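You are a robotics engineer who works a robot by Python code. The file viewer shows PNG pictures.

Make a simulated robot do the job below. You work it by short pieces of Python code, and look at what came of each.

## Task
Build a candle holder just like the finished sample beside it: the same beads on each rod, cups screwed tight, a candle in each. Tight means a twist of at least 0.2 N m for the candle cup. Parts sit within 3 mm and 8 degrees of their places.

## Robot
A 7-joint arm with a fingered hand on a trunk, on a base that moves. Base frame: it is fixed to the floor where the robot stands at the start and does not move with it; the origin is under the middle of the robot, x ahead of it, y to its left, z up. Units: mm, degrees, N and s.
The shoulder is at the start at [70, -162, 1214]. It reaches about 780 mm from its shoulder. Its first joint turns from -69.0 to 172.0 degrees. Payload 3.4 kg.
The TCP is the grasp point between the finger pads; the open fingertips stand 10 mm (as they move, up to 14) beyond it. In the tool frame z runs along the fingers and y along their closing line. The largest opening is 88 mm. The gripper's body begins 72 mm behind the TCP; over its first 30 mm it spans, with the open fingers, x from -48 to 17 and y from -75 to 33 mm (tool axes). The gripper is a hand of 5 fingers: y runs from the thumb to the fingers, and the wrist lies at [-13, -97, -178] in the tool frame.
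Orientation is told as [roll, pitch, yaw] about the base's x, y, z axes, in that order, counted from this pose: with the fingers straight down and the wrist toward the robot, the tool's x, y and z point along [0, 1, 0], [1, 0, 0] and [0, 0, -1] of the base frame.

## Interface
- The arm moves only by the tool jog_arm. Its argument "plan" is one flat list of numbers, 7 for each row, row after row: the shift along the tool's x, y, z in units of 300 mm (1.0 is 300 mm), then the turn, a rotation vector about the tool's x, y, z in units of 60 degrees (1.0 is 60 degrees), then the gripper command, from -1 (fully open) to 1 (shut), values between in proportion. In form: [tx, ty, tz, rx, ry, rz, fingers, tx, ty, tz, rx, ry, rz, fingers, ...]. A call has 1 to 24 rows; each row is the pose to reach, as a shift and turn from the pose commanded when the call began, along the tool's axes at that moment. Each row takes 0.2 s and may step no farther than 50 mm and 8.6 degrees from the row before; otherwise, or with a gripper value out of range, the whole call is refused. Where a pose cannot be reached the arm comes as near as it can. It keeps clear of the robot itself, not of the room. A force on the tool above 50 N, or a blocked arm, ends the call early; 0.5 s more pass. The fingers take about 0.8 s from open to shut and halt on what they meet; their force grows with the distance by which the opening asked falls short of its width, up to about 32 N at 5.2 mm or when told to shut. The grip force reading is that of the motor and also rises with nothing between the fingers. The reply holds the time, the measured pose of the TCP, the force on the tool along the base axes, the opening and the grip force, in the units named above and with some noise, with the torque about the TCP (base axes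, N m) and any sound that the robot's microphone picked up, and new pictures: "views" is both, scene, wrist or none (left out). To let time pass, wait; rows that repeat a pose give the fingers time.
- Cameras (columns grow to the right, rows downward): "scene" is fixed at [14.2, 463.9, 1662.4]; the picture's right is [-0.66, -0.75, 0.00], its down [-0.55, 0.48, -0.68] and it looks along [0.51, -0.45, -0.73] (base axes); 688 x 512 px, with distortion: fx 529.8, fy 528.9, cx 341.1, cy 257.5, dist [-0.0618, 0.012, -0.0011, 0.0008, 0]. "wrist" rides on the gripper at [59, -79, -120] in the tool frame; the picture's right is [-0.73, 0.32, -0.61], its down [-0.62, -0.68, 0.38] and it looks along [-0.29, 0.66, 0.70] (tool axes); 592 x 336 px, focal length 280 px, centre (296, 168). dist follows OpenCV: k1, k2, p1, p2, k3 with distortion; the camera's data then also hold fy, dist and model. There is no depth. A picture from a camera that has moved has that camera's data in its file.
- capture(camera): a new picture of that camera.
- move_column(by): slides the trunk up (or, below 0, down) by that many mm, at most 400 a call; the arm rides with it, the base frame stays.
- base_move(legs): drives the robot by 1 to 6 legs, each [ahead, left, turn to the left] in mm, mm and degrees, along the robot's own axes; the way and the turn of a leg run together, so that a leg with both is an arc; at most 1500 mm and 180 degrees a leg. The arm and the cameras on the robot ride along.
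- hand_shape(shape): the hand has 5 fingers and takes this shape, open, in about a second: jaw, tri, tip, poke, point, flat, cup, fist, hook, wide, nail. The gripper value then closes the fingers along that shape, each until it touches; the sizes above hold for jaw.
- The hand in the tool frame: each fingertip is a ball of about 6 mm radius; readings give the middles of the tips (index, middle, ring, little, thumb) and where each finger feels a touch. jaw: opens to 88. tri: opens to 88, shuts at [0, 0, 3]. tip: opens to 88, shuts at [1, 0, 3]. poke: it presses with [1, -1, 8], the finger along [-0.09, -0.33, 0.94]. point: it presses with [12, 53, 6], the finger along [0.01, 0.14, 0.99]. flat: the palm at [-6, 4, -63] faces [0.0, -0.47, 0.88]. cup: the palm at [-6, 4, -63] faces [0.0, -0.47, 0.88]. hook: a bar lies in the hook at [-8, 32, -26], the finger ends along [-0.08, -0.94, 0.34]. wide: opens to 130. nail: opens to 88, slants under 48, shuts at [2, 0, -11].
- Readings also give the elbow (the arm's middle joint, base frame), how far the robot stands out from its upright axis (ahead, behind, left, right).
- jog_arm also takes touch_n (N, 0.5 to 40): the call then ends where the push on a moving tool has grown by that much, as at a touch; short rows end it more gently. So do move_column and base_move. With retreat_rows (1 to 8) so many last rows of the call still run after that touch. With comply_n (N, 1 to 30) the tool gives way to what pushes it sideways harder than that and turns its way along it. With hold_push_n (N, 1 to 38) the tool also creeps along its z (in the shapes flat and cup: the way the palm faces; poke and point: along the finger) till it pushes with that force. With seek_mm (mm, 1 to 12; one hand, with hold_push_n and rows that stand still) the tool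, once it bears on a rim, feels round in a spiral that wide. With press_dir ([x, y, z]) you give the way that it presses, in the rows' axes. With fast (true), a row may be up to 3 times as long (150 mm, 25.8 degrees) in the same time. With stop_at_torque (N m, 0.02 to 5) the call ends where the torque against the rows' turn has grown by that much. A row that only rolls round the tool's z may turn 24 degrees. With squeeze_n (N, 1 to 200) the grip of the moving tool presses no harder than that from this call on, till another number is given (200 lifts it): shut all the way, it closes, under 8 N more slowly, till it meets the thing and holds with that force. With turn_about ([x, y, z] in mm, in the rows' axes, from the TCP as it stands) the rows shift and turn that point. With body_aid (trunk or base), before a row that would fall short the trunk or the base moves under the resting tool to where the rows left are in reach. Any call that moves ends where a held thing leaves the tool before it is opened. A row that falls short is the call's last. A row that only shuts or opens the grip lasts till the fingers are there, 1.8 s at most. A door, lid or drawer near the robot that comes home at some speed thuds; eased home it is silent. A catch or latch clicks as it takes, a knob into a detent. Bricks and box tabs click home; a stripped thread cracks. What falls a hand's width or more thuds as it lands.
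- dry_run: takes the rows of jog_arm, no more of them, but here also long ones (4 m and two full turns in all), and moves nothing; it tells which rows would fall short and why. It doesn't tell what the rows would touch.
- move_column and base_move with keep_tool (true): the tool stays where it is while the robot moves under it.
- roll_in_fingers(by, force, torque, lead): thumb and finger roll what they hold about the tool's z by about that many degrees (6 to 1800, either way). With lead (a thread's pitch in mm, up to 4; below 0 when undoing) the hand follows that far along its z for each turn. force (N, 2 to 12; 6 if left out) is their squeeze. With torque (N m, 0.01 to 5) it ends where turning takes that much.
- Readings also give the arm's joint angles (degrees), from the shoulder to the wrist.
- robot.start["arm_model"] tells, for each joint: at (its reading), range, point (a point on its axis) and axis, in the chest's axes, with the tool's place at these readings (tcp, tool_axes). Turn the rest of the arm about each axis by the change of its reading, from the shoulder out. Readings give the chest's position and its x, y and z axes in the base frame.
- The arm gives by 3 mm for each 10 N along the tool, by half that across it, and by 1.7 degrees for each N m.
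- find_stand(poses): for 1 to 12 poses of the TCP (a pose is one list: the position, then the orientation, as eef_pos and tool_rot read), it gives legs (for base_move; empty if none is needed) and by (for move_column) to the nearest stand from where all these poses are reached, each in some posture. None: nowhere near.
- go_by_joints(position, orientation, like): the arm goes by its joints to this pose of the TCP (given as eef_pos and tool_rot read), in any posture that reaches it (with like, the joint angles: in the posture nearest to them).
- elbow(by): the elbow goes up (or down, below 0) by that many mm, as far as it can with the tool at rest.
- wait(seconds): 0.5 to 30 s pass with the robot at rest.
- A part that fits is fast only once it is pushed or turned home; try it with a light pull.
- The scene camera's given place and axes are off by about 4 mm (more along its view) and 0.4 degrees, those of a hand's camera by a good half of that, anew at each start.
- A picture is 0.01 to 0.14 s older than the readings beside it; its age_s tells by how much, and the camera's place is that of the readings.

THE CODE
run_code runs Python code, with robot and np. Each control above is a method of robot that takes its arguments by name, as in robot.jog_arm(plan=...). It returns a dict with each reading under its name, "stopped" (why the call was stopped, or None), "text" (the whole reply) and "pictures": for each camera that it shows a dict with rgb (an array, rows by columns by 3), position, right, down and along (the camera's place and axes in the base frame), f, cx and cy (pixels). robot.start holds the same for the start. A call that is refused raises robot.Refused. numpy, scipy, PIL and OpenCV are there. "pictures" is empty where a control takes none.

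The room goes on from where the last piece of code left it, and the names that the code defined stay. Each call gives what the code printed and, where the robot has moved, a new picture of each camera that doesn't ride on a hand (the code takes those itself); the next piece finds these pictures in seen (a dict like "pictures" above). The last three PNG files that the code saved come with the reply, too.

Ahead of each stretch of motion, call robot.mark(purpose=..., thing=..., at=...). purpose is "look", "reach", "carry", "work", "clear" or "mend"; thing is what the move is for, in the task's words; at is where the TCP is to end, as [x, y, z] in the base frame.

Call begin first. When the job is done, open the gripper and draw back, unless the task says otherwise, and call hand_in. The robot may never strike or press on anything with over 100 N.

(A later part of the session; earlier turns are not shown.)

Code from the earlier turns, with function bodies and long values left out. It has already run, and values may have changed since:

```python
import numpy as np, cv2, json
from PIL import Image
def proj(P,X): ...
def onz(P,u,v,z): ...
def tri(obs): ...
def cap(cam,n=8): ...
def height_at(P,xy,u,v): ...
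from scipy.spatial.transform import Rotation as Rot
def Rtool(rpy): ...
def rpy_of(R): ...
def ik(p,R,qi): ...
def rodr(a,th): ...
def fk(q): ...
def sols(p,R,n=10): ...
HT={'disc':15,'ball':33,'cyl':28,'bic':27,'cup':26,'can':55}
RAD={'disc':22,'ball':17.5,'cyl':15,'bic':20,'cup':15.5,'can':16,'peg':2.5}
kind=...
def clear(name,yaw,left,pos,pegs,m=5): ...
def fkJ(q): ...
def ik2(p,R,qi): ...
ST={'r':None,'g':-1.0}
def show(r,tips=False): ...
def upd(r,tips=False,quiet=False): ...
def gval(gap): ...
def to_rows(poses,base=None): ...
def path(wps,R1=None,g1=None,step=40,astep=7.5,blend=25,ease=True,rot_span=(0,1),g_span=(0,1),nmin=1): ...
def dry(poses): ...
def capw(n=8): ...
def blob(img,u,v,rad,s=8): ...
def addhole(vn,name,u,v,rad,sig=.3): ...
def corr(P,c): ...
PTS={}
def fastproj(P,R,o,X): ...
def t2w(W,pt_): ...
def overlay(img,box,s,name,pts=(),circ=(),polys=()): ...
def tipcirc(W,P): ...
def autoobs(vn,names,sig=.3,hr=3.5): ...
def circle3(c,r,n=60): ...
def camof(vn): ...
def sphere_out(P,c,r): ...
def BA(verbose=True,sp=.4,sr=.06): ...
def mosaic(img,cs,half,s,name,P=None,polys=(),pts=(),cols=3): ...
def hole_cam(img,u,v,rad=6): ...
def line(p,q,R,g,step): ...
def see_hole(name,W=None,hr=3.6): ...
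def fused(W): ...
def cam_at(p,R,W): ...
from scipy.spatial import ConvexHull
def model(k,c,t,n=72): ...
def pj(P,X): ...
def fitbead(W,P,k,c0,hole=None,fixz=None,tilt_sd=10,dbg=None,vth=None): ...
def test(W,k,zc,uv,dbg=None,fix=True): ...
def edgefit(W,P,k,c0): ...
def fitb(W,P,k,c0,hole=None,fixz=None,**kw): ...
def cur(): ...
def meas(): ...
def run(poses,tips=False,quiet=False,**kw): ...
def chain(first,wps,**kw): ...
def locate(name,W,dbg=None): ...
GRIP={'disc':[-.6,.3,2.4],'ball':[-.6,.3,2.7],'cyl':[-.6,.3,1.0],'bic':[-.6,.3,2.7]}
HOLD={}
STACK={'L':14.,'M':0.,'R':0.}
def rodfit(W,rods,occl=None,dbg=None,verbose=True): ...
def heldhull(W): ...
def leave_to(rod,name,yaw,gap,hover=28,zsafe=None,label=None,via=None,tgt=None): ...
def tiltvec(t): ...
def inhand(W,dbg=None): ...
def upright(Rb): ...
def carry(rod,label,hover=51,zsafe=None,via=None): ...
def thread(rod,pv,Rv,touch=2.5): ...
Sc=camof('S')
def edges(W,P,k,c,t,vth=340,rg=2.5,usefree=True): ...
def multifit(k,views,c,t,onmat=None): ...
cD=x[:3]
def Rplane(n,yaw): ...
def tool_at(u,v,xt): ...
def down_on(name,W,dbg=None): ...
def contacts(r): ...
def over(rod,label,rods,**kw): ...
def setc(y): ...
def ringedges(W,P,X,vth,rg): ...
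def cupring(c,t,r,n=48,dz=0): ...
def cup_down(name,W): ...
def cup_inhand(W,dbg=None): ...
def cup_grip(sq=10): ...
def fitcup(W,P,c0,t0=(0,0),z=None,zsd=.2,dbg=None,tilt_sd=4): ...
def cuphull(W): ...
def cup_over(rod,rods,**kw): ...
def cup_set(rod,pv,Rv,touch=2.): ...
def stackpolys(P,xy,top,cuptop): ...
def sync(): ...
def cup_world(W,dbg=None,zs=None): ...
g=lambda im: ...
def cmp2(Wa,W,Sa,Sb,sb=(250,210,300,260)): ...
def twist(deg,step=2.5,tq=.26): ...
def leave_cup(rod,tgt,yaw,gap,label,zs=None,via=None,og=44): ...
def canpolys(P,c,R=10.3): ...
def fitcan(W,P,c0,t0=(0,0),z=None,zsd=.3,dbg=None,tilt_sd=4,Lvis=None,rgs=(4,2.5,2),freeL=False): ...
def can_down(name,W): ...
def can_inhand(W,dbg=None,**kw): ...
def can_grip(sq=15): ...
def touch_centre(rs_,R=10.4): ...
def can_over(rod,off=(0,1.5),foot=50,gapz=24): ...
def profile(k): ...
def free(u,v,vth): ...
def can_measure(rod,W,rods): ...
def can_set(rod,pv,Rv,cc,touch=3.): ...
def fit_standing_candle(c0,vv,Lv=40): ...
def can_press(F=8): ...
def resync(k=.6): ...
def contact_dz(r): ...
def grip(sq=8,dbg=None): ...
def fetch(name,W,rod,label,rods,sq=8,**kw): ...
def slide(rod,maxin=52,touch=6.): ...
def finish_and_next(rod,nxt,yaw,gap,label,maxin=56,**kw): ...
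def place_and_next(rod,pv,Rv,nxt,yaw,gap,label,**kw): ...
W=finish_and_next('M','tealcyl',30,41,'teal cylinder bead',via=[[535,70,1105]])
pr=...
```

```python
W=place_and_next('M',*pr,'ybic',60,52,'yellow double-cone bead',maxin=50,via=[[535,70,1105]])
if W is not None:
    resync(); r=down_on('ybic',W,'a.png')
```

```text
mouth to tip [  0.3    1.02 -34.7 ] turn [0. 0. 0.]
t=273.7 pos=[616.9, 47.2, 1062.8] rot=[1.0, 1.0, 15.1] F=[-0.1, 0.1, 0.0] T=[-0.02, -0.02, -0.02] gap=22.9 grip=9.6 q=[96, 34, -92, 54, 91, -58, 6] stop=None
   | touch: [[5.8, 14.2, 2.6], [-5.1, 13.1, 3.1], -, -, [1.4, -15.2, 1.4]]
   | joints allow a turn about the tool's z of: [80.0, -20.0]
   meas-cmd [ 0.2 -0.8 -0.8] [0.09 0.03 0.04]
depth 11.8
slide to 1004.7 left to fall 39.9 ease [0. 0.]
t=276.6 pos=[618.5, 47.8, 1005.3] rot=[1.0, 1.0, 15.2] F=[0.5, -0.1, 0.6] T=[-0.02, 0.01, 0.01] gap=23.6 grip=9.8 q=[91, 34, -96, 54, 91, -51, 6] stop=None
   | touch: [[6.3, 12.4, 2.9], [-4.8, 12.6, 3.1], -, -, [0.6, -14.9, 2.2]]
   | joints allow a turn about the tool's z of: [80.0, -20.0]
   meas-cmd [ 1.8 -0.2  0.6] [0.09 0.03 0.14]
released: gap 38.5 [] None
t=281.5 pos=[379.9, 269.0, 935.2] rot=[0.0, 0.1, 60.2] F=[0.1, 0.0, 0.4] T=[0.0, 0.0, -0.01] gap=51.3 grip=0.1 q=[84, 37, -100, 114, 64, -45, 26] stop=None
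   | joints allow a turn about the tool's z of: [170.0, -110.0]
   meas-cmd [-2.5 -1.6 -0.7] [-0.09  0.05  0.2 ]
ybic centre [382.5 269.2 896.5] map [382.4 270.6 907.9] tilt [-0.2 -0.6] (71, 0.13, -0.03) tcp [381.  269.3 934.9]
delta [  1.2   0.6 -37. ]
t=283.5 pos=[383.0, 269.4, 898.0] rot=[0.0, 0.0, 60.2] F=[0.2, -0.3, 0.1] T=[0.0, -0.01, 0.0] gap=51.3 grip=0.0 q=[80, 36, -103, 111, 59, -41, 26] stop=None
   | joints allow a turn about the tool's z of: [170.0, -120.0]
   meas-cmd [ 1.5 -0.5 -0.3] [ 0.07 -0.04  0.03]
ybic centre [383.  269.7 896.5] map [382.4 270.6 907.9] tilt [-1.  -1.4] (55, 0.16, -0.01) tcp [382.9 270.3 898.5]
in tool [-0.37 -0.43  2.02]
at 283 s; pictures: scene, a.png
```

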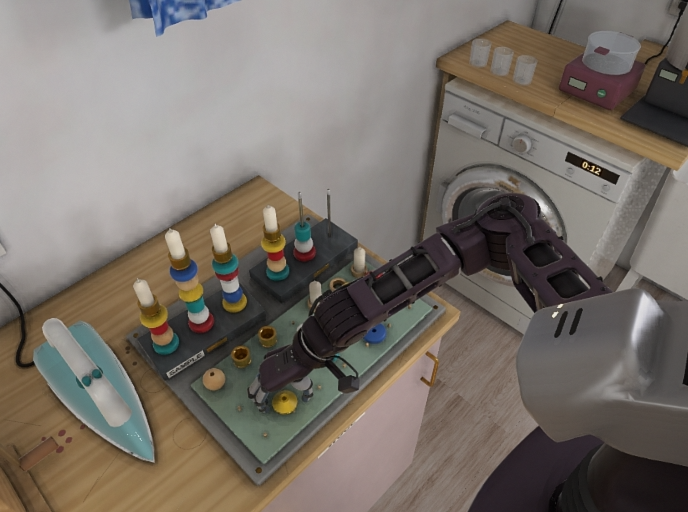

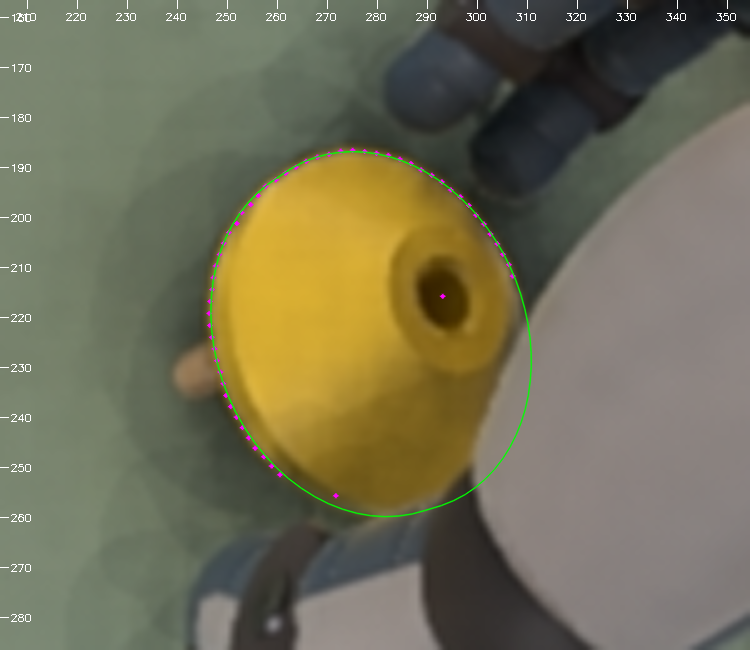

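```python
r=grip(6,'a.png')
```

```text
t=285.4 pos=[382.8, 269.5, 898.0] rot=[0.0, 0.0, 60.2] F=[0.0, -0.7, -0.1] T=[-0.01, 0.01, -0.02] gap=32.8 grip=5.5 q=[80, 36, -103, 111, 59, -41, 27] stop=None
   | mean force: [-0.07, -0.17, -0.14]
   | fingertips: [[6.8, 21.3, 2.7], [-8.0, 22.6, 2.5], [-21.5, -5.8, -50.7], [-30.4, -7.3, -55.9], [1.0, -23.2, 1.1]]
   | touch: [[4.8, 18.1, 3.6], [-6.8, 19.6, 3.3], -, -, [-0.1, -19.5, 1.9]]
   | joints allow a turn about the tool's z of: [170.0, -120.0]
   meas-cmd [ 1.4 -0.4 -0.3] [ 0.07 -0.04  0.03]
in hand [-2.23 -1.58  1.83] lean xy deg [1.2 0.9] raw [2.5 1.1] was [-0.37 -0.43  2.02] (44, 0.2, -0.04) hole px [295.  219.2   6.1]
contact dz [0.9 0.8 0.8]
at 285 s; pictures: scene, a.png
```

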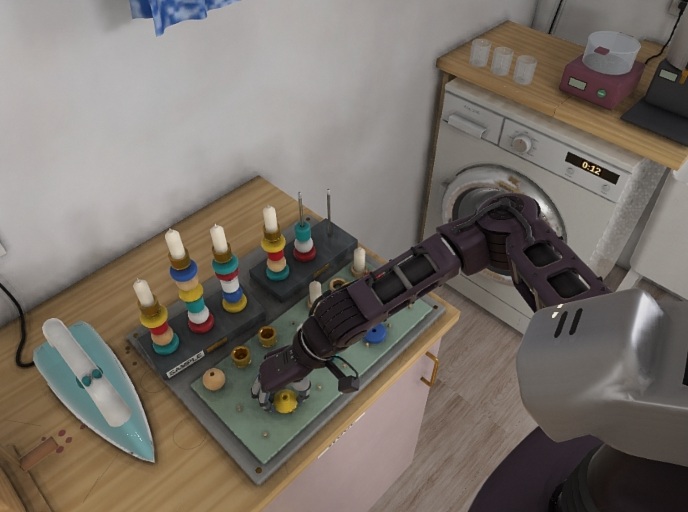

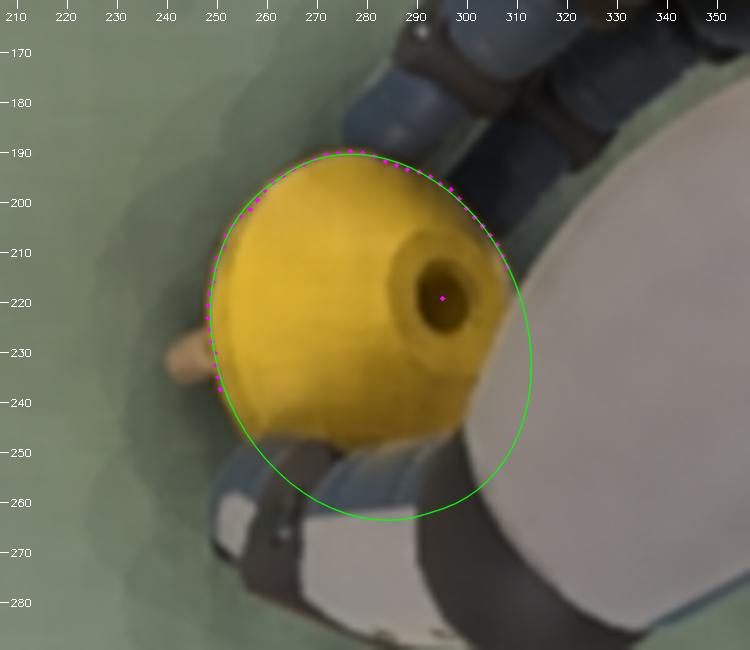

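```python
def regrip_lower(dz,sq=6):
    p,Rm=cur(); k=kind[HOLD['name']]; q=p+Rm@[0,0,dz]; go=gval(2*RAD[k]+3); z0=fused(capw(1))[0][2]
    r=run([(p,Rm,go),(q,Rm,go),(q,Rm,go),(q,Rm,1.),(q,Rm,1.)],squeeze_n=sq,tips=True)
    W=capw(6); sank=z0-fused(W)[0][2]; print('sank',round(sank,1)); HOLD['pre']=HOLD['pre']-[0,0,(sank+dz)/2]; HOLD['ct'][2]=HOLD['pre'][2]
    inhand(W); d=contact_dz(r); print('contact dz',None if d is None else d.round(1)); HOLD['ok']=d is not None and abs(d.mean())<.6; return r
r=regrip_lower(1.7)
```

```text
t=287.8 pos=[382.4, 270.0, 896.6] rot=[0.0, 0.0, 60.2] F=[0.4, 1.3, 0.1] T=[-0.01, 0.01, 0.0] gap=33.6 grip=3.8 q=[80, 36, -103, 110, 59, -41, 26] stop=None
   | mean force: [0.0, 0.14, -0.17]
   | fingertips: [[7.8, 20.7, 3.5], [-7.7, 22.8, 2.9], [-20.3, -6.0, -48.9], [-30.4, -7.0, -54.7], [-0.2, -24.2, 1.6]]
   | touch: [[4.9, 15.9, 3.0], [-7.3, 18.8, 3.2], -, -, [-0.6, -18.7, 1.7]]
   | joints allow a turn about the tool's z of: [170.0, -120.0]
   meas-cmd [ 1.   0.1 -0. ] [ 0.07 -0.04  0.03]
sank 2.1
in hand [-3.64 -2.32 -0.08] lean xy deg [-2.2  1. ] raw [-1.   1.1] was [-0.37 -0.43  0.1 ] (43, 0.2, -0.03) hole px [299.6 221.7   5.8]
contact dz [-0.5  0.3  0.1]
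at 288 s; pictures: scene
```

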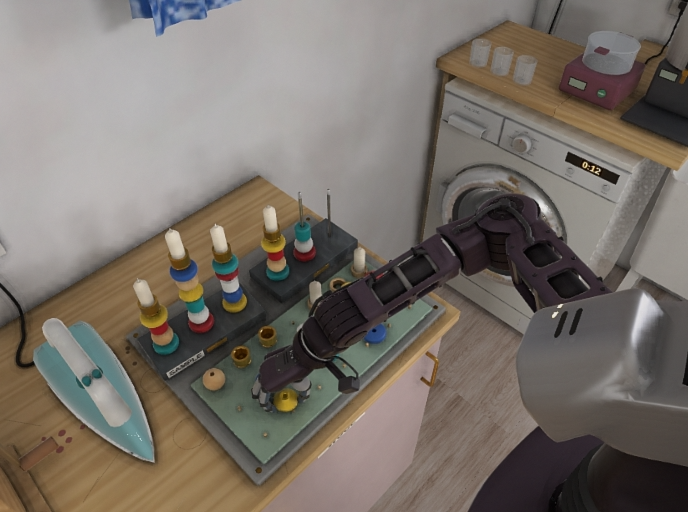

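```python
GRIP['bic'][2]=0.2
pr=over('M','yellow double-cone bead','MR',zsafe=1020,via=[[460,150,1100],[540,55,1128]]); resync(); print(contact_dz(ST['r']))
```

```text
t=291.8 pos=[616.5, 49.5, 1105.9] rot=[-2.2, -1.0, 15.1] F=[-0.6, -0.2, 0.0] T=[0.03, 0.03, 0.01] gap=31.4 grip=6.3 q=[100, 34, -91, 56, 87, -61, 8] stop=None
   | touch: [[4.7, 16.9, 2.9], [-7.0, 19.3, 3.0], -, -, [0.2, -19.3, 3.1]]
   | joints allow a turn about the tool's z of: [80.0, -30.0]
   meas-cmd [ 0.5 -1.9  1.5] [0.05 0.01 0.08]
in hand [-3.84 -2.24 -0.04] lean xy deg [-3.2  0.2] raw [-1.9  0.3] was [-0.37 -0.43  0.1 ] (42, 0.19, -0.01) hole px [299.9 222.3   5.5]
rodfit shift [-0.31 -0.2   0.27 -0.01  0.01 -0.01] sd [0.43 0.32 0.62] {'M': (9, -0.28, 5.9), 'R': (13, -0.02, 5.8), 'Rt': (1, 0.11, 0.0)}
[-0.8  0.1  0.6]
at 292 s; pictures: scene, a.png
```

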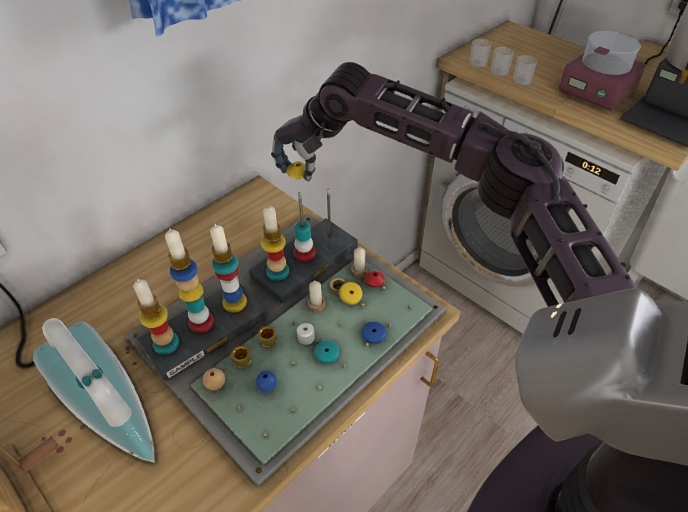

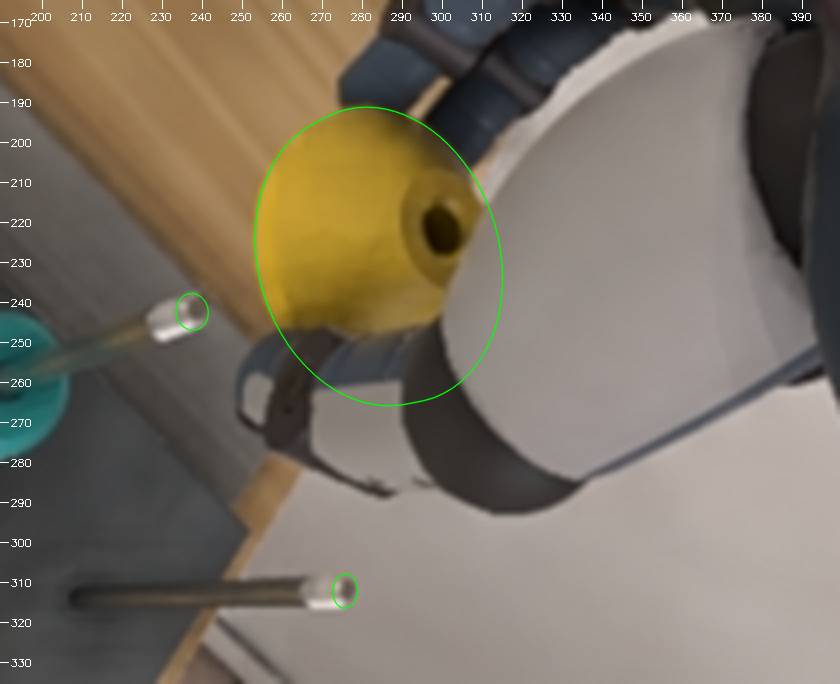

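```python
W=place_and_next('M',*pr,'wood1',20,48,'wooden ball bead',maxin=46,via=[[520,70,1105],[480,250,1045]])
pr=None
if W is not None: pr=fetch('wood1',W,'M','wooden ball bead','MR',sq=10,zsafe=1010,via=[[480,160,1100],[540,55,1128]])
```

```text
mouth to tip [ -0.7    1.62 -37.26] turn [0. 0. 0.]
t=294.6 pos=[616.8, 52.3, 1068.0] rot=[-2.2, -1.0, 15.1] F=[-1.5, 0.1, -0.3] T=[0.01, -0.02, 0.04] gap=31.3 grip=6.0 q=[97, 35, -94, 59, 86, -56, 10] stop=stopped in row 9: the force on the tool changed by as much as was asked; the commanded pose now lies on the row's line, as far along as the tool got
   | touch: [[4.6, 15.6, 2.8], [-7.0, 18.6, 3.1], -, -, [0.2, -18.2, 1.7]]
   | joints allow a turn about the tool's z of: [80.0, -30.0]
   | stopped in row 9: the force on the tool changed by as much as was asked; the commanded pose now lies on the row's line, as far along as the tool got
   meas-cmd [1.2 0.4 0. ] [0.02 0.01 0.03]
depth 0.0
at 295 s; pictures: scene
```

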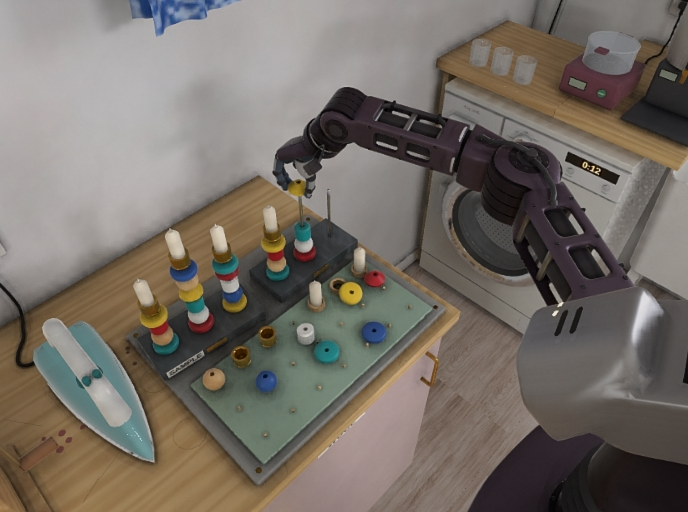

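```python
W=capw(12); inhand(W); pv,Rv=rodfit(W,'MR',heldhull(W)); P=cam_at(pv,Rv,W)
mouth=pv+Rv@(HOLD['ct']-HOLD['ax']*13); print('mouth to tip',(PTS['rodMt']-mouth).round(2),'pv',pv.round(1))
overlay(W['img'],(190,165,400,336),4,'a.png',polys=[pj(P,circle3(PTS[f'rod{rd}t'],3)) for rd in 'MR']+[pj(P,circle3(np.r_[PTS['rodMt'][:2],976],12))]);
```

```text
in hand [-4.01 -2.48 -0.06] lean xy deg [-3.   0.8] raw [-1.7  1. ] was [-0.37 -0.43  0.1 ] (41, 0.23, -0.01) hole px [300.2 222.6   5.4]
rodfit shift [-0.23 -0.79  0.9  -0.04  0.02 -0.01] sd [0.51 0.54 0.84] {'M': (5, -0.23, 6.2), 'R': (15, 0.15, 5.8), 'Rt': (1, 0.21, 0.0)}
mouth to tip [-0.13  0.2  -0.15] pv [ 616.2   51.5 1069.1]
at 295 s; pictures: a.png
```

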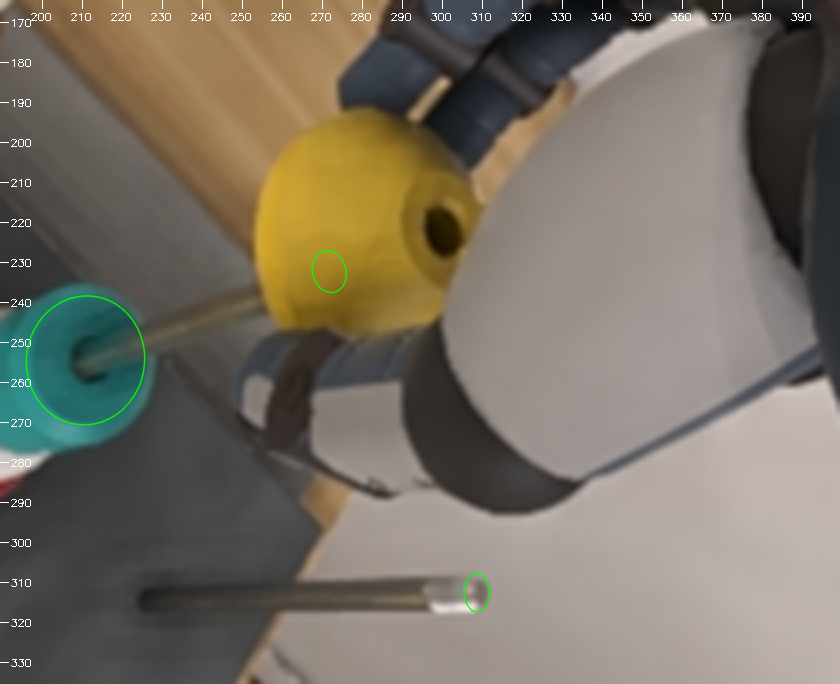

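```python
p,Rm=cur(); q=p+[-.7,0,0]
r=run([(q+[0,0,-z],Rm,1.) for z in (.5,1.5,3,5,8,11)],touch_n=3.); print('depth',round(HOLD['contact'][2]-r['eef_pos'][2],1))
W=None; pr=None
if r['stopped'] is None:
    W=finish_and_next('M','wood1',20,48,'wooden ball bead',maxin=46,via=[[520,70,1105],[480,250,1045]])
if W is not None: pr=fetch('wood1',W,'M','wooden ball bead','MR',sq=10,zsafe=1010,via=[[480,160,1100],[540,55,1128]])
```

```text
t=296.3 pos=[615.6, 51.3, 1059.4] rot=[-2.2, -1.0, 15.1] F=[0.0, 0.4, -0.3] T=[0.03, 0.02, 0.0] gap=31.5 grip=5.9 q=[96, 35, -94, 60, 85, -55, 11] stop=None
   | touch: [[5.5, 15.9, 3.2], [-6.8, 19.2, 3.5], -, -, [0.2, -18.4, 2.6]]
   | joints allow a turn about the tool's z of: [80.0, -30.0]
   meas-cmd [ 0.7 -0.6  2.4] [0.02 0.01 0.03]
depth 8.6
slide to 1009.1 left to fall 20.9 ease [0. 0.]
t=298.8 pos=[615.5, 52.8, 1009.7] rot=[-2.2, -1.0, 15.1] F=[-0.9, -1.1, -0.1] T=[-0.01, -0.01, 0.03] gap=31.5 grip=6.1 q=[90, 36, -94, 60, 82, -50, 13] stop=None
   | touch: [[5.1, 16.3, 2.9], [-6.4, 17.8, 2.7], -, -, [-0.5, -19.5, 2.9]]
   | joints allow a turn about the tool's z of: [80.0, -30.0]
   meas-cmd [0.6 0.9 0.6] [0.02 0.01 0.03]
released: gap 49.4 [] None
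t=303.9 pos=[491.6, 335.9, 944.6] rot=[0.0, 0.1, 19.9] F=[0.3, -0.3, 0.5] T=[-0.01, 0.02, -0.01] gap=48.5 grip=0.1 q=[87, 14, -101, 88, 53, -60, 68] stop=None
   | joints allow a turn about the tool's z of: [80.0, -90.0]
   meas-cmd [2.2 0.7 0.9] [-0.03  0.09 -0.1 ]
wood1 centre [489.2 335.4 900.3] map [489.4 335.2 915.7] tilt [ 0.5 -2.1] (74, 0.2, -0.22) tcp [491.  335.7 944.5]
delta [ -1.6   0.4 -42. ]
t=306.0 pos=[489.9, 336.6, 901.2] rot=[0.0, 0.1, 19.8] F=[0.1, -0.6, 0.1] T=[-0.02, 0.0, 0.0] gap=48.5 grip=0.1 q=[82, 12, -104, 84, 48, -56, 70] stop=None
   | joints allow a turn about the tool's z of: [80.0, -30.0]
   meas-cmd [ 0.2  0.4 -1.3] [-0.01  0.02 -0.12]
wood1 centre [488.5 335.6 899.7] map [489.4 335.2 915.7] tilt [-0.5 -1.1] (57, 0.12, -0.11) tcp [489.6 336.5 901.8]
in tool [-0.47 -1.33  2.15]
t=307.7 pos=[489.5, 337.1, 901.7] rot=[0.0, 0.0, 19.9] F=[-0.4, -0.3, -0.2] T=[-0.01, 0.02, -0.02] gap=31.4 grip=7.0 q=[82, 12, -104, 85, 48, -56, 70] stop=None
   | mean force: [0.53, 0.19, 0.19]
   | fingertips: [[7.2, 19.9, 3.1], [-6.3, 20.8, 2.8], [-20.4, -6.5, -48.9], [-30.7, -6.5, -53.8], [0.2, -20.4, 2.1]]
   | touch: [[4.6, 16.1, 2.9], [-6.3, 17.5, 3.5], -, -, [-0.8, -17.1, 2.9]]
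   | joints allow a turn about the tool's z of: [80.0, -30.0]
   meas-cmd [ 0.4  1.  -0.8] [ 0.03 -0.08 -0.02]
in hand [-2.2  -1.43  2.17] lean xy deg [-0.8 -0.2] raw [-0.2 -0.8] was [-0.47 -1.33  2.15] (41, 0.11, 0.01) hole px [300.4 218.1   5.7]
contact dz [-0.2  0.7  0.8]
t=311.8 pos=[615.3, 50.9, 1107.6] rot=[-0.8, 0.1, 15.1] F=[0.4, 1.2, -0.4] T=[-0.05, 0.0, 0.03] gap=27.4 grip=9.5 q=[99, 33, -89, 54, 88, -62, 7] stop=None
   | touch: [[5.8, 15.4, 4.1], [-6.9, 16.7, 3.9], -, -, [-0.4, -16.9, 3.2]]
   | joints allow a turn about the tool's z of: [80.0, -30.0]
   meas-cmd [-0.3  1.1  0.9] [ 0.03 -0.11  0.1 ]
in hand [-2.72 -1.93  2.18] lean xy deg [-0.5 -0.4] raw [ 0.1 -1. ] was [-0.47 -1.33  2.15] (36, 0.16, 0.08) hole px [300.6 219.5   5.8]
rodfit shift [ 0.19 -0.41  0.76 -0.03  0.01 -0.01] sd [0.46 0.35 0.84] {'M': (5, -0.22, 5.9), 'R': (10, 0.05, 5.9), 'Rt': (1, 0.28, 0.0)}
at 312 s; pictures: scene, a.png
```

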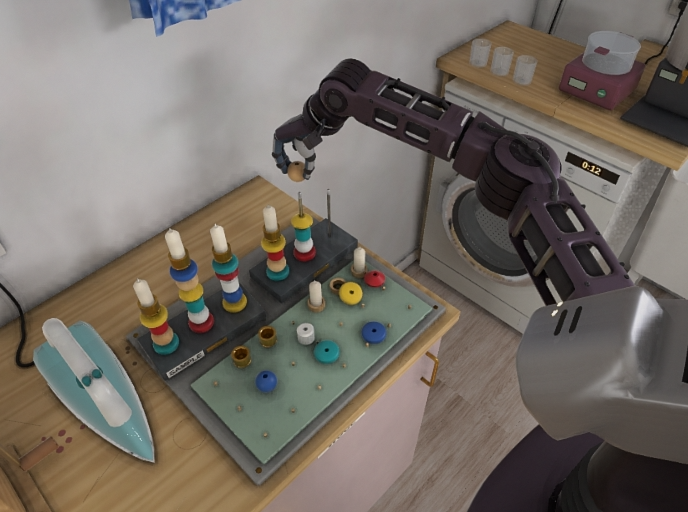

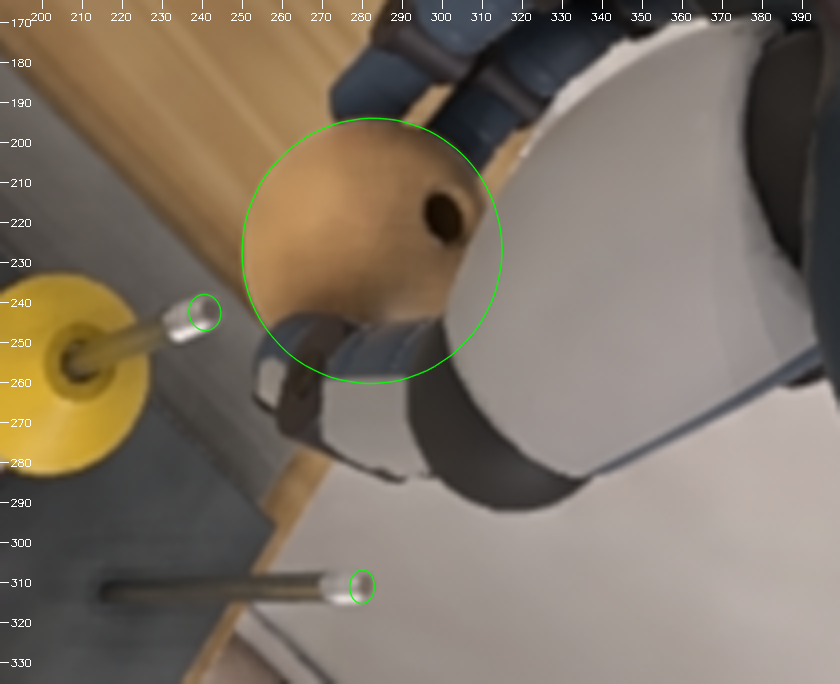

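```python
W=place_and_next('M',*pr,'blued',15,56,'blue disc bead',maxin=50,hover=32)
pr=None
if W is not None: pr=fetch('blued',W,'M','blue disc bead','MR',sq=8,zsafe=1020,hover=55)
```

```text
mouth to tip [  0.57  -0.26 -32.61] turn [0. 0. 0.]
t=314.9 pos=[614.3, 51.4, 1062.7] rot=[-0.9, 0.0, 15.0] F=[0.0, 0.3, 0.0] T=[0.01, 0.01, 0.03] gap=26.1 grip=9.9 q=[96, 35, -92, 57, 87, -57, 9] stop=None
   | touch: [[5.7, 15.7, 4.1], [-7.4, 16.8, 4.2], -, -, [0.1, -15.9, 3.2]]
   | joints allow a turn about the tool's z of: [80.0, -30.0]
   meas-cmd [-1.7  1.2 -0.9] [-0.06 -0.17 -0.06]
depth 11.9
slide to 1022.8 left to fall 2 ease [0. 0.]
t=317.1 pos=[616.3, 49.5, 1022.2] rot=[-0.9, 0.1, 15.1] F=[-0.1, 0.5, 0.7] T=[0.01, 0.0, 0.01] gap=26.9 grip=9.3 q=[91, 35, -92, 58, 85, -53, 9] stop=None
   | touch: [[5.0, 15.0, 4.1], [-6.7, 16.9, 3.0], -, -, [-0.7, -16.9, 3.0]]
   | joints allow a turn about the tool's z of: [80.0, -30.0]
   meas-cmd [ 0.3 -0.7 -0.6] [-0.08 -0.07  0.04]
released: gap 45.2 [] None
t=322.0 pos=[390.4, 70.4, 927.1] rot=[-0.3, 0.1, 14.8] F=[-0.1, -0.5, -0.2] T=[0.0, 0.0, 0.0] gap=56.9 grip=0.0 q=[83, 65, -103, 125, 43, -54, 61] stop=None
   | joints allow a turn about the tool's z of: [130.0, -150.0]
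   meas-cmd [ 0.2  1.6 -0.6] [-0.32  0.02 -0.2 ]
blued centre [389.7  68.9 889.9] map [390.2  68.8 895.7] tilt [0.7 0.7] (70, 0.11, 0.07) tcp [389.6  70.4 926.3]
delta [  0.4  -0.9 -34.1]
t=325.2 pos=[389.3, 66.6, 890.8] rot=[-0.3, 0.0, 14.8] F=[0.0, 0.1, 2.0] T=[0.0, -0.02, 0.06] gap=57.0 grip=0.1 q=[77, 64, -104, 122, 36, -50, 64] stop=stopped in row 12: the force on the tool changed by as much as was asked; the commanded pose now lies on the row's line, as far along as the tool got
   | touch: [-, [-8.6, 34.0, 10.8], -, -, -]
   | joints allow a turn about the tool's z of: [120.0, -30.0]
   | stopped in row 12: the force on the tool changed by as much as was asked; the commanded pose now lies on the row's line, as far along as the tool got
   meas-cmd [0. 0. 0.] [-0.02 -0.09 -0.03]
blued centre [390.3  68.3 889.8] map [390.2  68.8 895.7] tilt [2.2 0.3] (61, 0.4, 0.1) tcp [389.7  67.3 890.6]
in tool [0.84 0.87 0.71]
t=326.5 pos=[390.0, 69.3, 891.6] rot=[-0.3, 0.0, 14.8] F=[0.2, 0.1, 1.5] T=[0.02, -0.01, -0.02] gap=37.7 grip=8.7 q=[77, 64, -104, 122, 36, -50, 64] stop=None
   | mean force: [0.43, 0.58, 1.25]
   | fingertips: [[6.8, 23.6, 2.8], [-8.0, 23.1, 2.7], [-20.8, -5.4, -46.2], [-29.4, -6.7, -52.2], [0.6, -26.6, 2.5]]
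   | touch: [[6.9, 19.5, 3.6], [-5.2, 18.1, 2.7], -, -, [0.2, -25.1, 5.0]]
   | joints allow a turn about the tool's z of: [120.0, -30.0]
   meas-cmd [0.2 1.7 0.8] [-0.02 -0.09 -0.03]
in hand [ 2.65 -3.95  0.66] lean xy deg [-1.   0.1] raw [-3.6 -0.1] was [0.84 0.87 0.71] (46, 0.22, -0.02) hole px [282.3 220.9   5.8]
contact dz [0.8 0.  2.5]
CHECK GRIP
at 326 s; pictures: scene, a.png
```

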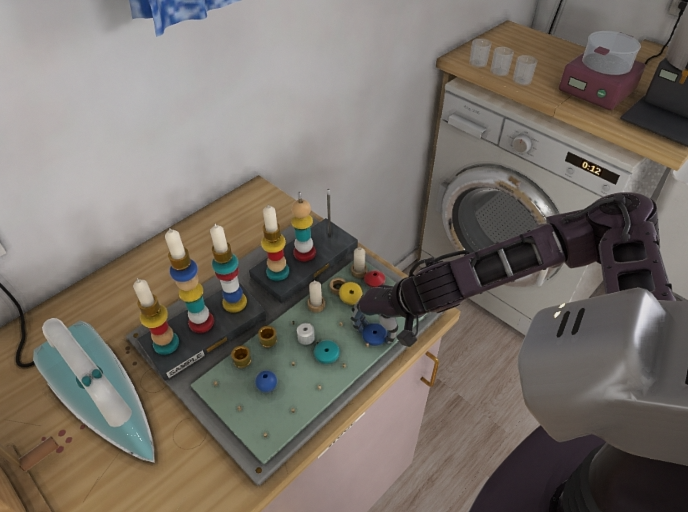

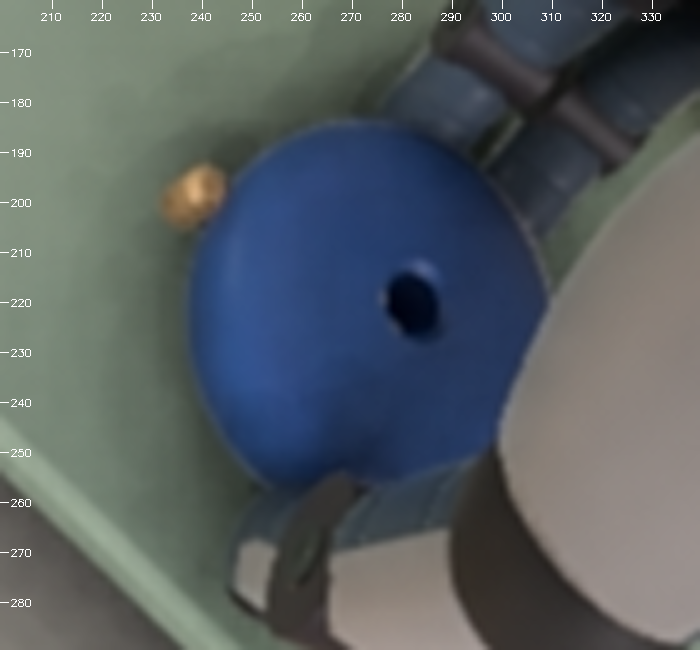

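```python
def lift_check(h=12):
    p,Rm=cur(); robot.mark(purpose='carry',thing='lift the bead',at=[float(p[0]),float(p[1]),float(p[2]+h)])
    r=run([(p+[0,0,d],Rm,1.) for d in (h*.25,h*.65,h)],tips=True); inhand(capw(6)); d=contact_dz(r); print('contact dz',None if d is None else d.round(1))
    return d is not None and abs(d.mean())<.8 and r['stopped'] is None
pr=None
if lift_check():
    pr=over('M','blue disc bead','MR',zsafe=1020,hover=55); resync()
```

```text
t=327.6 pos=[390.1, 69.0, 902.3] rot=[-0.3, 0.1, 14.8] F=[-0.6, 0.1, 0.7] T=[0.01, -0.02, 0.02] gap=35.0 grip=8.1 q=[79, 64, -103, 122, 39, -52, 63] stop=None
   | fingertips: [[8.2, 22.2, 4.2], [-8.4, 21.7, 3.3], [-20.9, -5.9, -52.9], [-30.2, -7.5, -57.7], [-0.5, -25.6, 1.9]]
   | touch: [[7.4, 18.4, 4.0], [-6.1, 18.2, 2.8], -, -, [-0.7, -21.9, 2.6]]
   | joints allow a turn about the tool's z of: [120.0, -30.0]
   meas-cmd [ 0.3  1.4 -0.5] [-0.05  0.   -0.03]
in hand [ 2.58 -2.97  0.81] lean xy deg [1.1 0.6] raw [0.7 0.9] was [0.84 0.87 0.71] (46, 0.63, 0.04) hole px [282.3 218.9   5.8]
contact dz [-0.2 -0.5  0.7]
t=331.1 pos=[619.6, 46.5, 1110.8] rot=[1.2, -0.8, 15.1] F=[-0.7, -0.1, -0.3] T=[-0.01, -0.03, 0.0] gap=34.7 grip=7.6 q=[98, 33, -86, 51, 89, -62, 4] stop=None
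   | touch: [[7.0, 19.9, 5.1], [-6.1, 17.9, 3.2], -, -, [1.4, -22.5, 2.2]]
   | joints allow a turn about the tool's z of: [70.0, -20.0]
   meas-cmd [1.3 0.9 1.4] [ 0.12 -0.2   0.11]
in hand [ 2.75 -2.56  1.03] lean xy deg [1.5 0.9] raw [1.5 1.5] was [0.84 0.87 0.71] (48, 0.4, 0.04) hole px [281.8 217.9   5.6]
rodfit shift [ 0.56 -0.56  0.52 -0.01  0.02 -0.03] sd [0.49 0.41 0.8 ] {'M': (1, -0.29, 5.9), 'Mt': (1, 1.12, 0.0), 'R': (11, 0.36, 5.8), 'Rt': (1, -0.23, 0.0)}
at 331 s; pictures: scene, a.png
```

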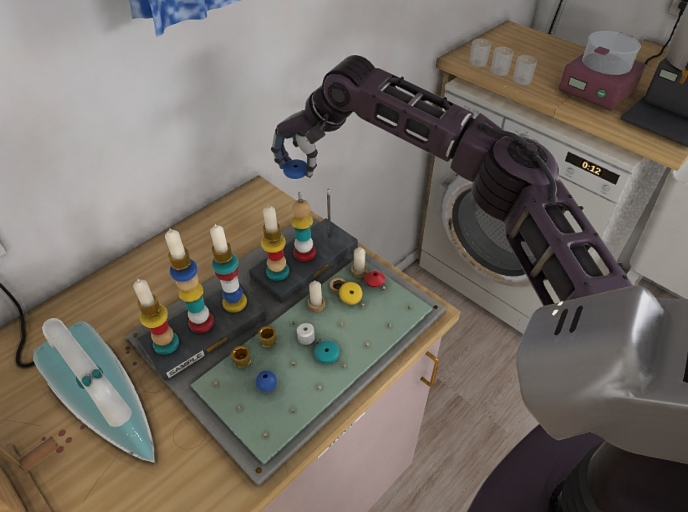

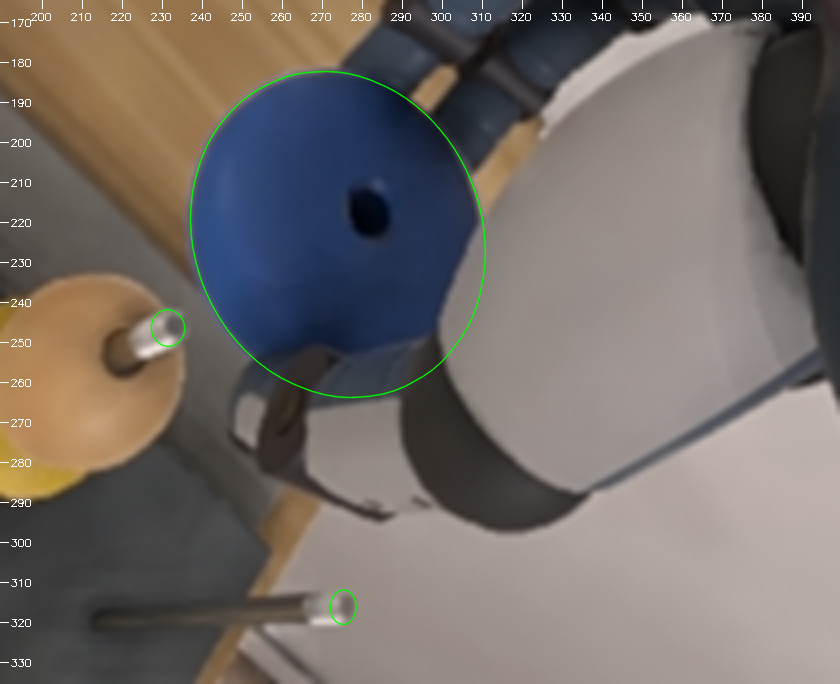

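```python
r=thread('M',*pr)
if r['stopped'] is None or (HOLD['contact'][2]-r['eef_pos'][2]>6.5 and r['wrist_force'][2]<1.5): r=slide('M',50,4.)
S=cap('scene',16); bs=blob(S['img'],351,291.5,2); print(bs)
x=multifit('disc',[(S,Sc,np.array(bs),999,False)],cD,[-2.8,-22.5],882.8)
A=overlay(S['img'],(320,265,390,315),7,None,polys=[pj(Sc,cupring(x[:3],x[3:5],22.1))]); B=overlay(S['img'],(275,175,335,225),7,None); Image.fromarray(np.hstack([A,B])).save('a.png')
```

```text
mouth to tip [ -2.43  -1.24 -46.53] turn [0. 0. 0.]
t=335.3 pos=[616.4, 45.7, 1051.2] rot=[1.2, -0.8, 15.0] F=[2.8, 0.7, 0.5] T=[0.0, -0.02, 0.0] gap=34.8 grip=8.0 q=[92, 36, -89, 56, 87, -56, 7] stop=None
   | touch: [[7.1, 19.7, 3.5], [-5.4, 19.0, 2.3], -, -, [0.1, -20.4, 2.3]]
   | joints allow a turn about the tool's z of: [80.0, -30.0]
   meas-cmd [-0.2  0.8 -1.5] [ 0.05 -0.08 -0.06]
depth 12.5
slide to 1045.8 left to fall 2 ease [1.4 0.4]
t=336.2 pos=[616.8, 45.7, 1045.3] rot=[1.2, -0.8, 15.0] F=[-0.1, 0.0, 0.2] T=[-0.01, 0.01, -0.03] gap=35.1 grip=8.5 q=[92, 36, -89, 56, 87, -55, 7] stop=None
   | touch: [[7.5, 20.3, 3.4], [-5.0, 18.7, 3.3], -, -, [0.2, -23.2, 2.1]]
   | joints allow a turn about the tool's z of: [80.0, -30.0]
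   meas-cmd [-1.2  0.5 -0.5] [ 0.05 -0.08 -0.06]
(np.float64(351.31383155792275), np.float64(291.80983688415444), np.float64(1.9326581618816916))
centre [481.4  42.6 895. ] tilt [  1.  -19.5] lowest 882.8 view shifts [ 0.  0. -0.] sd [0.9 0.9 1.  2.9 3.6]
at 336 s; pictures: scene, a.png
```

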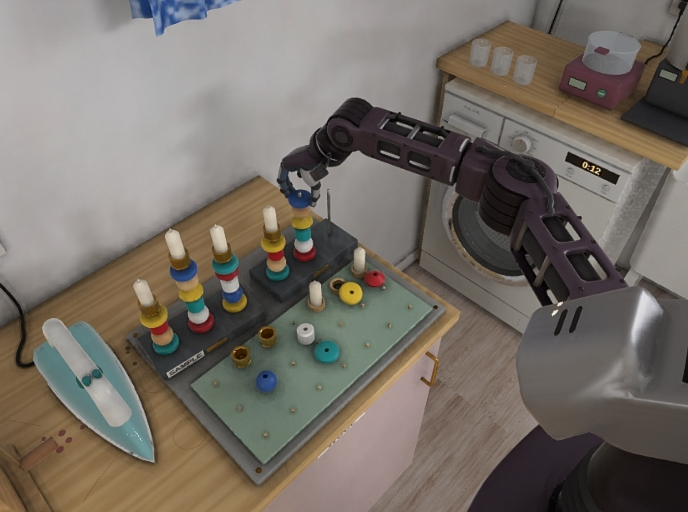

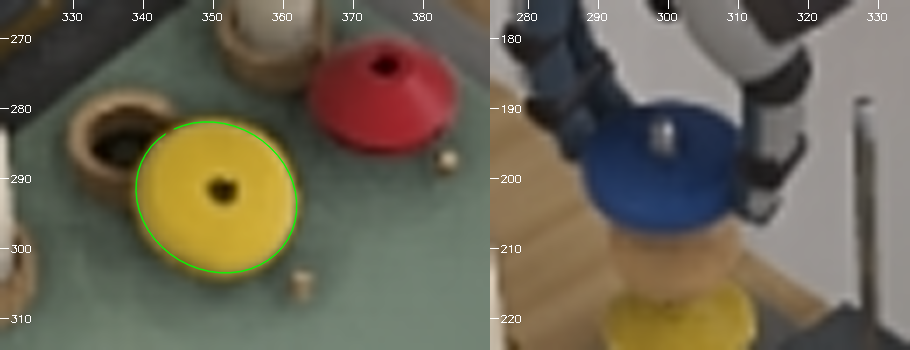

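```python
Sy=S; bsy=np.array(bs)
cD=np.array([481.4,42.3,895.5]); nD=tiltvec([-1,-21.5]); RD=Rplane(nD,55)
p,Rm=cur(); robot.mark(purpose='clear',thing='the blue disc bead',at=[float(p[0]),float(p[1]),1085.])
r=run([(p,Rm,gval(54))]*2,quiet=True); print(r['finger_gap']); STACK['M']+=14
robot.mark(purpose='mend',thing='yellow disc bead that fell',at=[481.,42.,898.])
ps=path([[p[0],p[1],1098],[540,45,1098],cD+nD*100,cD+nD*37],RD,gval(53),blend=25,step=40,rot_span=(.25,.85))
r=run(ps); resync()
W=capw(10); pf,Rf=fused(W); P=cam_at(pf,Rf,W); u,v=pj(P,cD+nD*5.8)[0]; b=blob(W['img'],u,v,5)
vth=pj(P,pf+Rf@W['tips'][4])[0,1]-18
x=multifit('disc',[(W,P,np.array(b),vth,True),(Sy,Sc,bsy,999,False)],cD,[-1,-21.5],882.8)
X,a=model('disc',x[:3]+x[5:8],x[3:5]); uv=pj(P,X); hull=uv[ConvexHull(uv).vertices]
overlay(W['img'],(170,130,380,320),4,'a.png',polys=[np.vstack([hull,hull[:1]])],pts=[b[:2]],circ=tipcirc(W,P)); Wy=W; by_=np.array(b)
```

```text
54.5
t=340.8 pos=[466.9, 45.5, 929.8] rot=[-18.6, -11.5, 56.9] F=[0.8, 0.0, 0.5] T=[-0.01, -0.03, -0.01] gap=54.0 grip=0.1 q=[76, 66, -97, 103, 77, -21, -20] stop=None
   | joints allow a turn about the tool's z of: [0.0, 0.0]
   meas-cmd [-0.9  2.6 -0.1] [ 0.06 -0.24  0.02]
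centre [480.8  43.1 895.9] tilt [ -0.9 -24.1] lowest 882.7 view shifts [-0.1 -0.  -0.2  0.1  0.  -0. ] sd [0.5 0.4 0.4 1.  0.8]
at 341 s; pictures: scene, a.png
```

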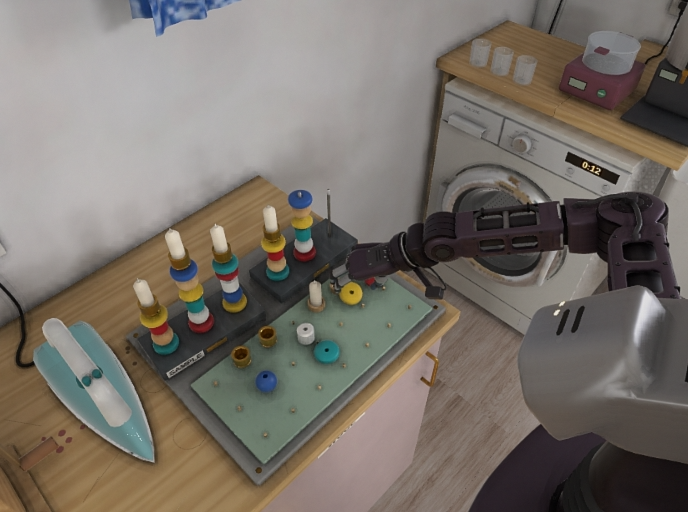

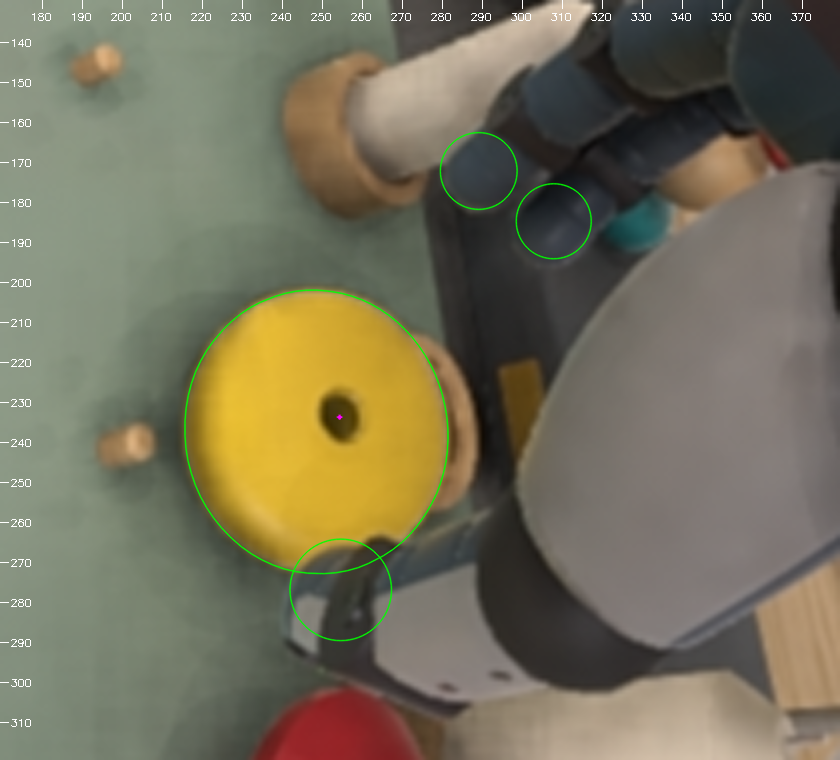

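```python
cD=np.array([481.1,43.0,895.3]); nD=tiltvec([-1,-21.3]); Rg=Rplane(nD,60)
p,Rm=cur(); R1=Rg@Rf.T@Rm; tcp=cD-Rg@np.array([-.6,-.4,1.2]); q=p+(tcp-pf); g_=gval(52)
Rh=Rm@Rot.from_rotvec(Rot.from_matrix(Rm.T@R1).as_rotvec()*.5).as_matrix()
ps=[((p+nD*-4+q+nD*32)/2,Rh,g_)]+[(q+nD*d,R1,g_) for d in (25,17,11,7,4,2,.8,0)]
r=run(ps,touch_n=2.,tips=True)
W=capw(10); pf,Rf=fused(W); print('disc in tool by map',(Rf.T@(cD-pf)).round(2)); P=cam_at(pf,Rf,W)
u,v=pj(P,cD+nD*5.8)[0]; b=blob(W['img'],u,v,5.6); print('hole px',np.round(b,1),'expected',u.round(1),v.round(1))
overlay(W['img'],(200,150,350,300),4,'a.png',pts=[(u,v)],circ=tipcirc(W,P));
```

```text
t=343.0 pos=[479.3, 42.3, 896.5] rot=[-19.2, -9.5, 61.5] F=[-1.0, 0.3, 1.1] T=[-0.03, 0.01, -0.04] gap=52.0 grip=0.0 q=[74, 61, -98, 94, 93, -19, -42] stop=None
   | fingertips: [[7.3, 32.0, 4.5], [-6.5, 30.9, 2.8], [-20.9, -5.5, -47.4], [-30.1, -7.3, -52.3], [-0.6, -32.8, 2.5]]
   | touch: [-, -, -, -, [2.6, -37.0, 9.5]]
   | joints allow a turn about the tool's z of: [0.0, -170.0]
   meas-cmd [-0.8 -0.9 -0.5] [-0.05 -0.06 -0.09]
disc in tool by map [-0.4   1.6   1.62]
hole px [287.2 216.8   6.1] expected 288.6 216.0
at 343 s; pictures: scene, a.png
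```

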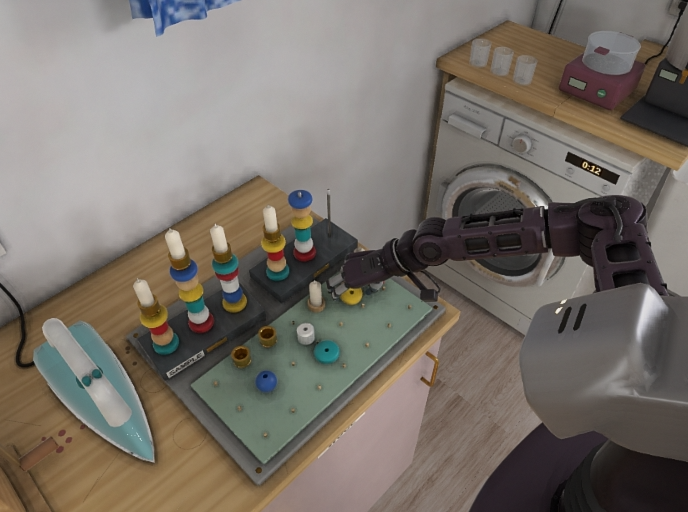

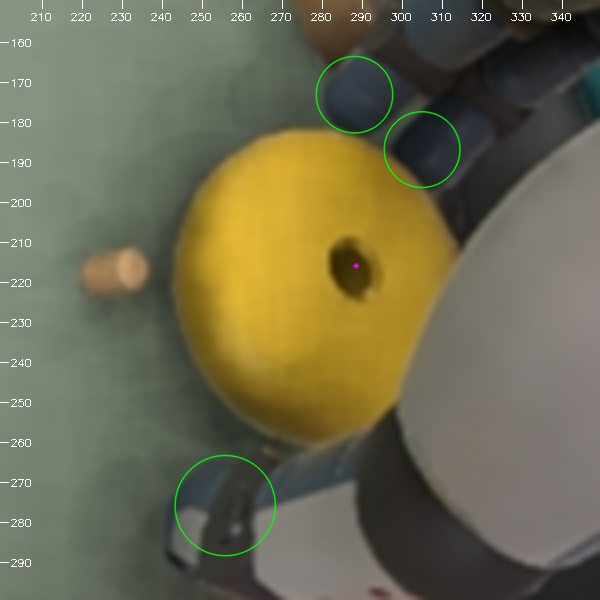

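```python
HOLD.clear(); HOLD.update(name='yd1',pre=np.array([0,.5,1.6]),bias=np.radians([2.3,-2.6,0]),Wpre=W)
p,Rm=cur(); tp=p+Rm@[.3,1.2,0]
r=run([(tp,Rm,gval(46)),(tp,Rm,1.),(tp,Rm,1.)],squeeze_n=7,tips=True); d=contact_dz(r); print(d)
W=capw(6); inhand(W,'a.png')
```

```text
t=344.3 pos=[479.9, 44.5, 895.9] rot=[-19.2, -9.5, 61.5] F=[-0.5, 0.6, 0.2] T=[0.01, 0.0, -0.03] gap=38.1 grip=7.0 q=[74, 61, -98, 94, 93, -19, -41] stop=None
   | mean force: [0.16, 0.17, 0.37]
   | fingertips: [[6.5, 25.9, 3.4], [-6.7, 25.5, 2.9], [-21.6, -7.3, -52.8], [-29.8, -6.4, -57.4], [0.0, -24.0, 2.2]]
   | touch: [[7.3, 21.8, 2.9], [-5.3, 23.2, 2.5], -, -, [-0.3, -19.4, 1.9]]
   | joints allow a turn about the tool's z of: [0.0, -170.0]
   meas-cmd [-0.5  0.1 -1.2] [-0.05 -0.06 -0.09]
[-0.5 -0.4 -0.3]
in hand [-1.96  2.4   2.74] lean xy deg [-0.1  3.6] raw [1.4 5.4] was [0.  0.5 1.6] (40, 0.23, 0.03) hole px [288.1 218.    6.1]
at 344 s; pictures: scene, a.png
```

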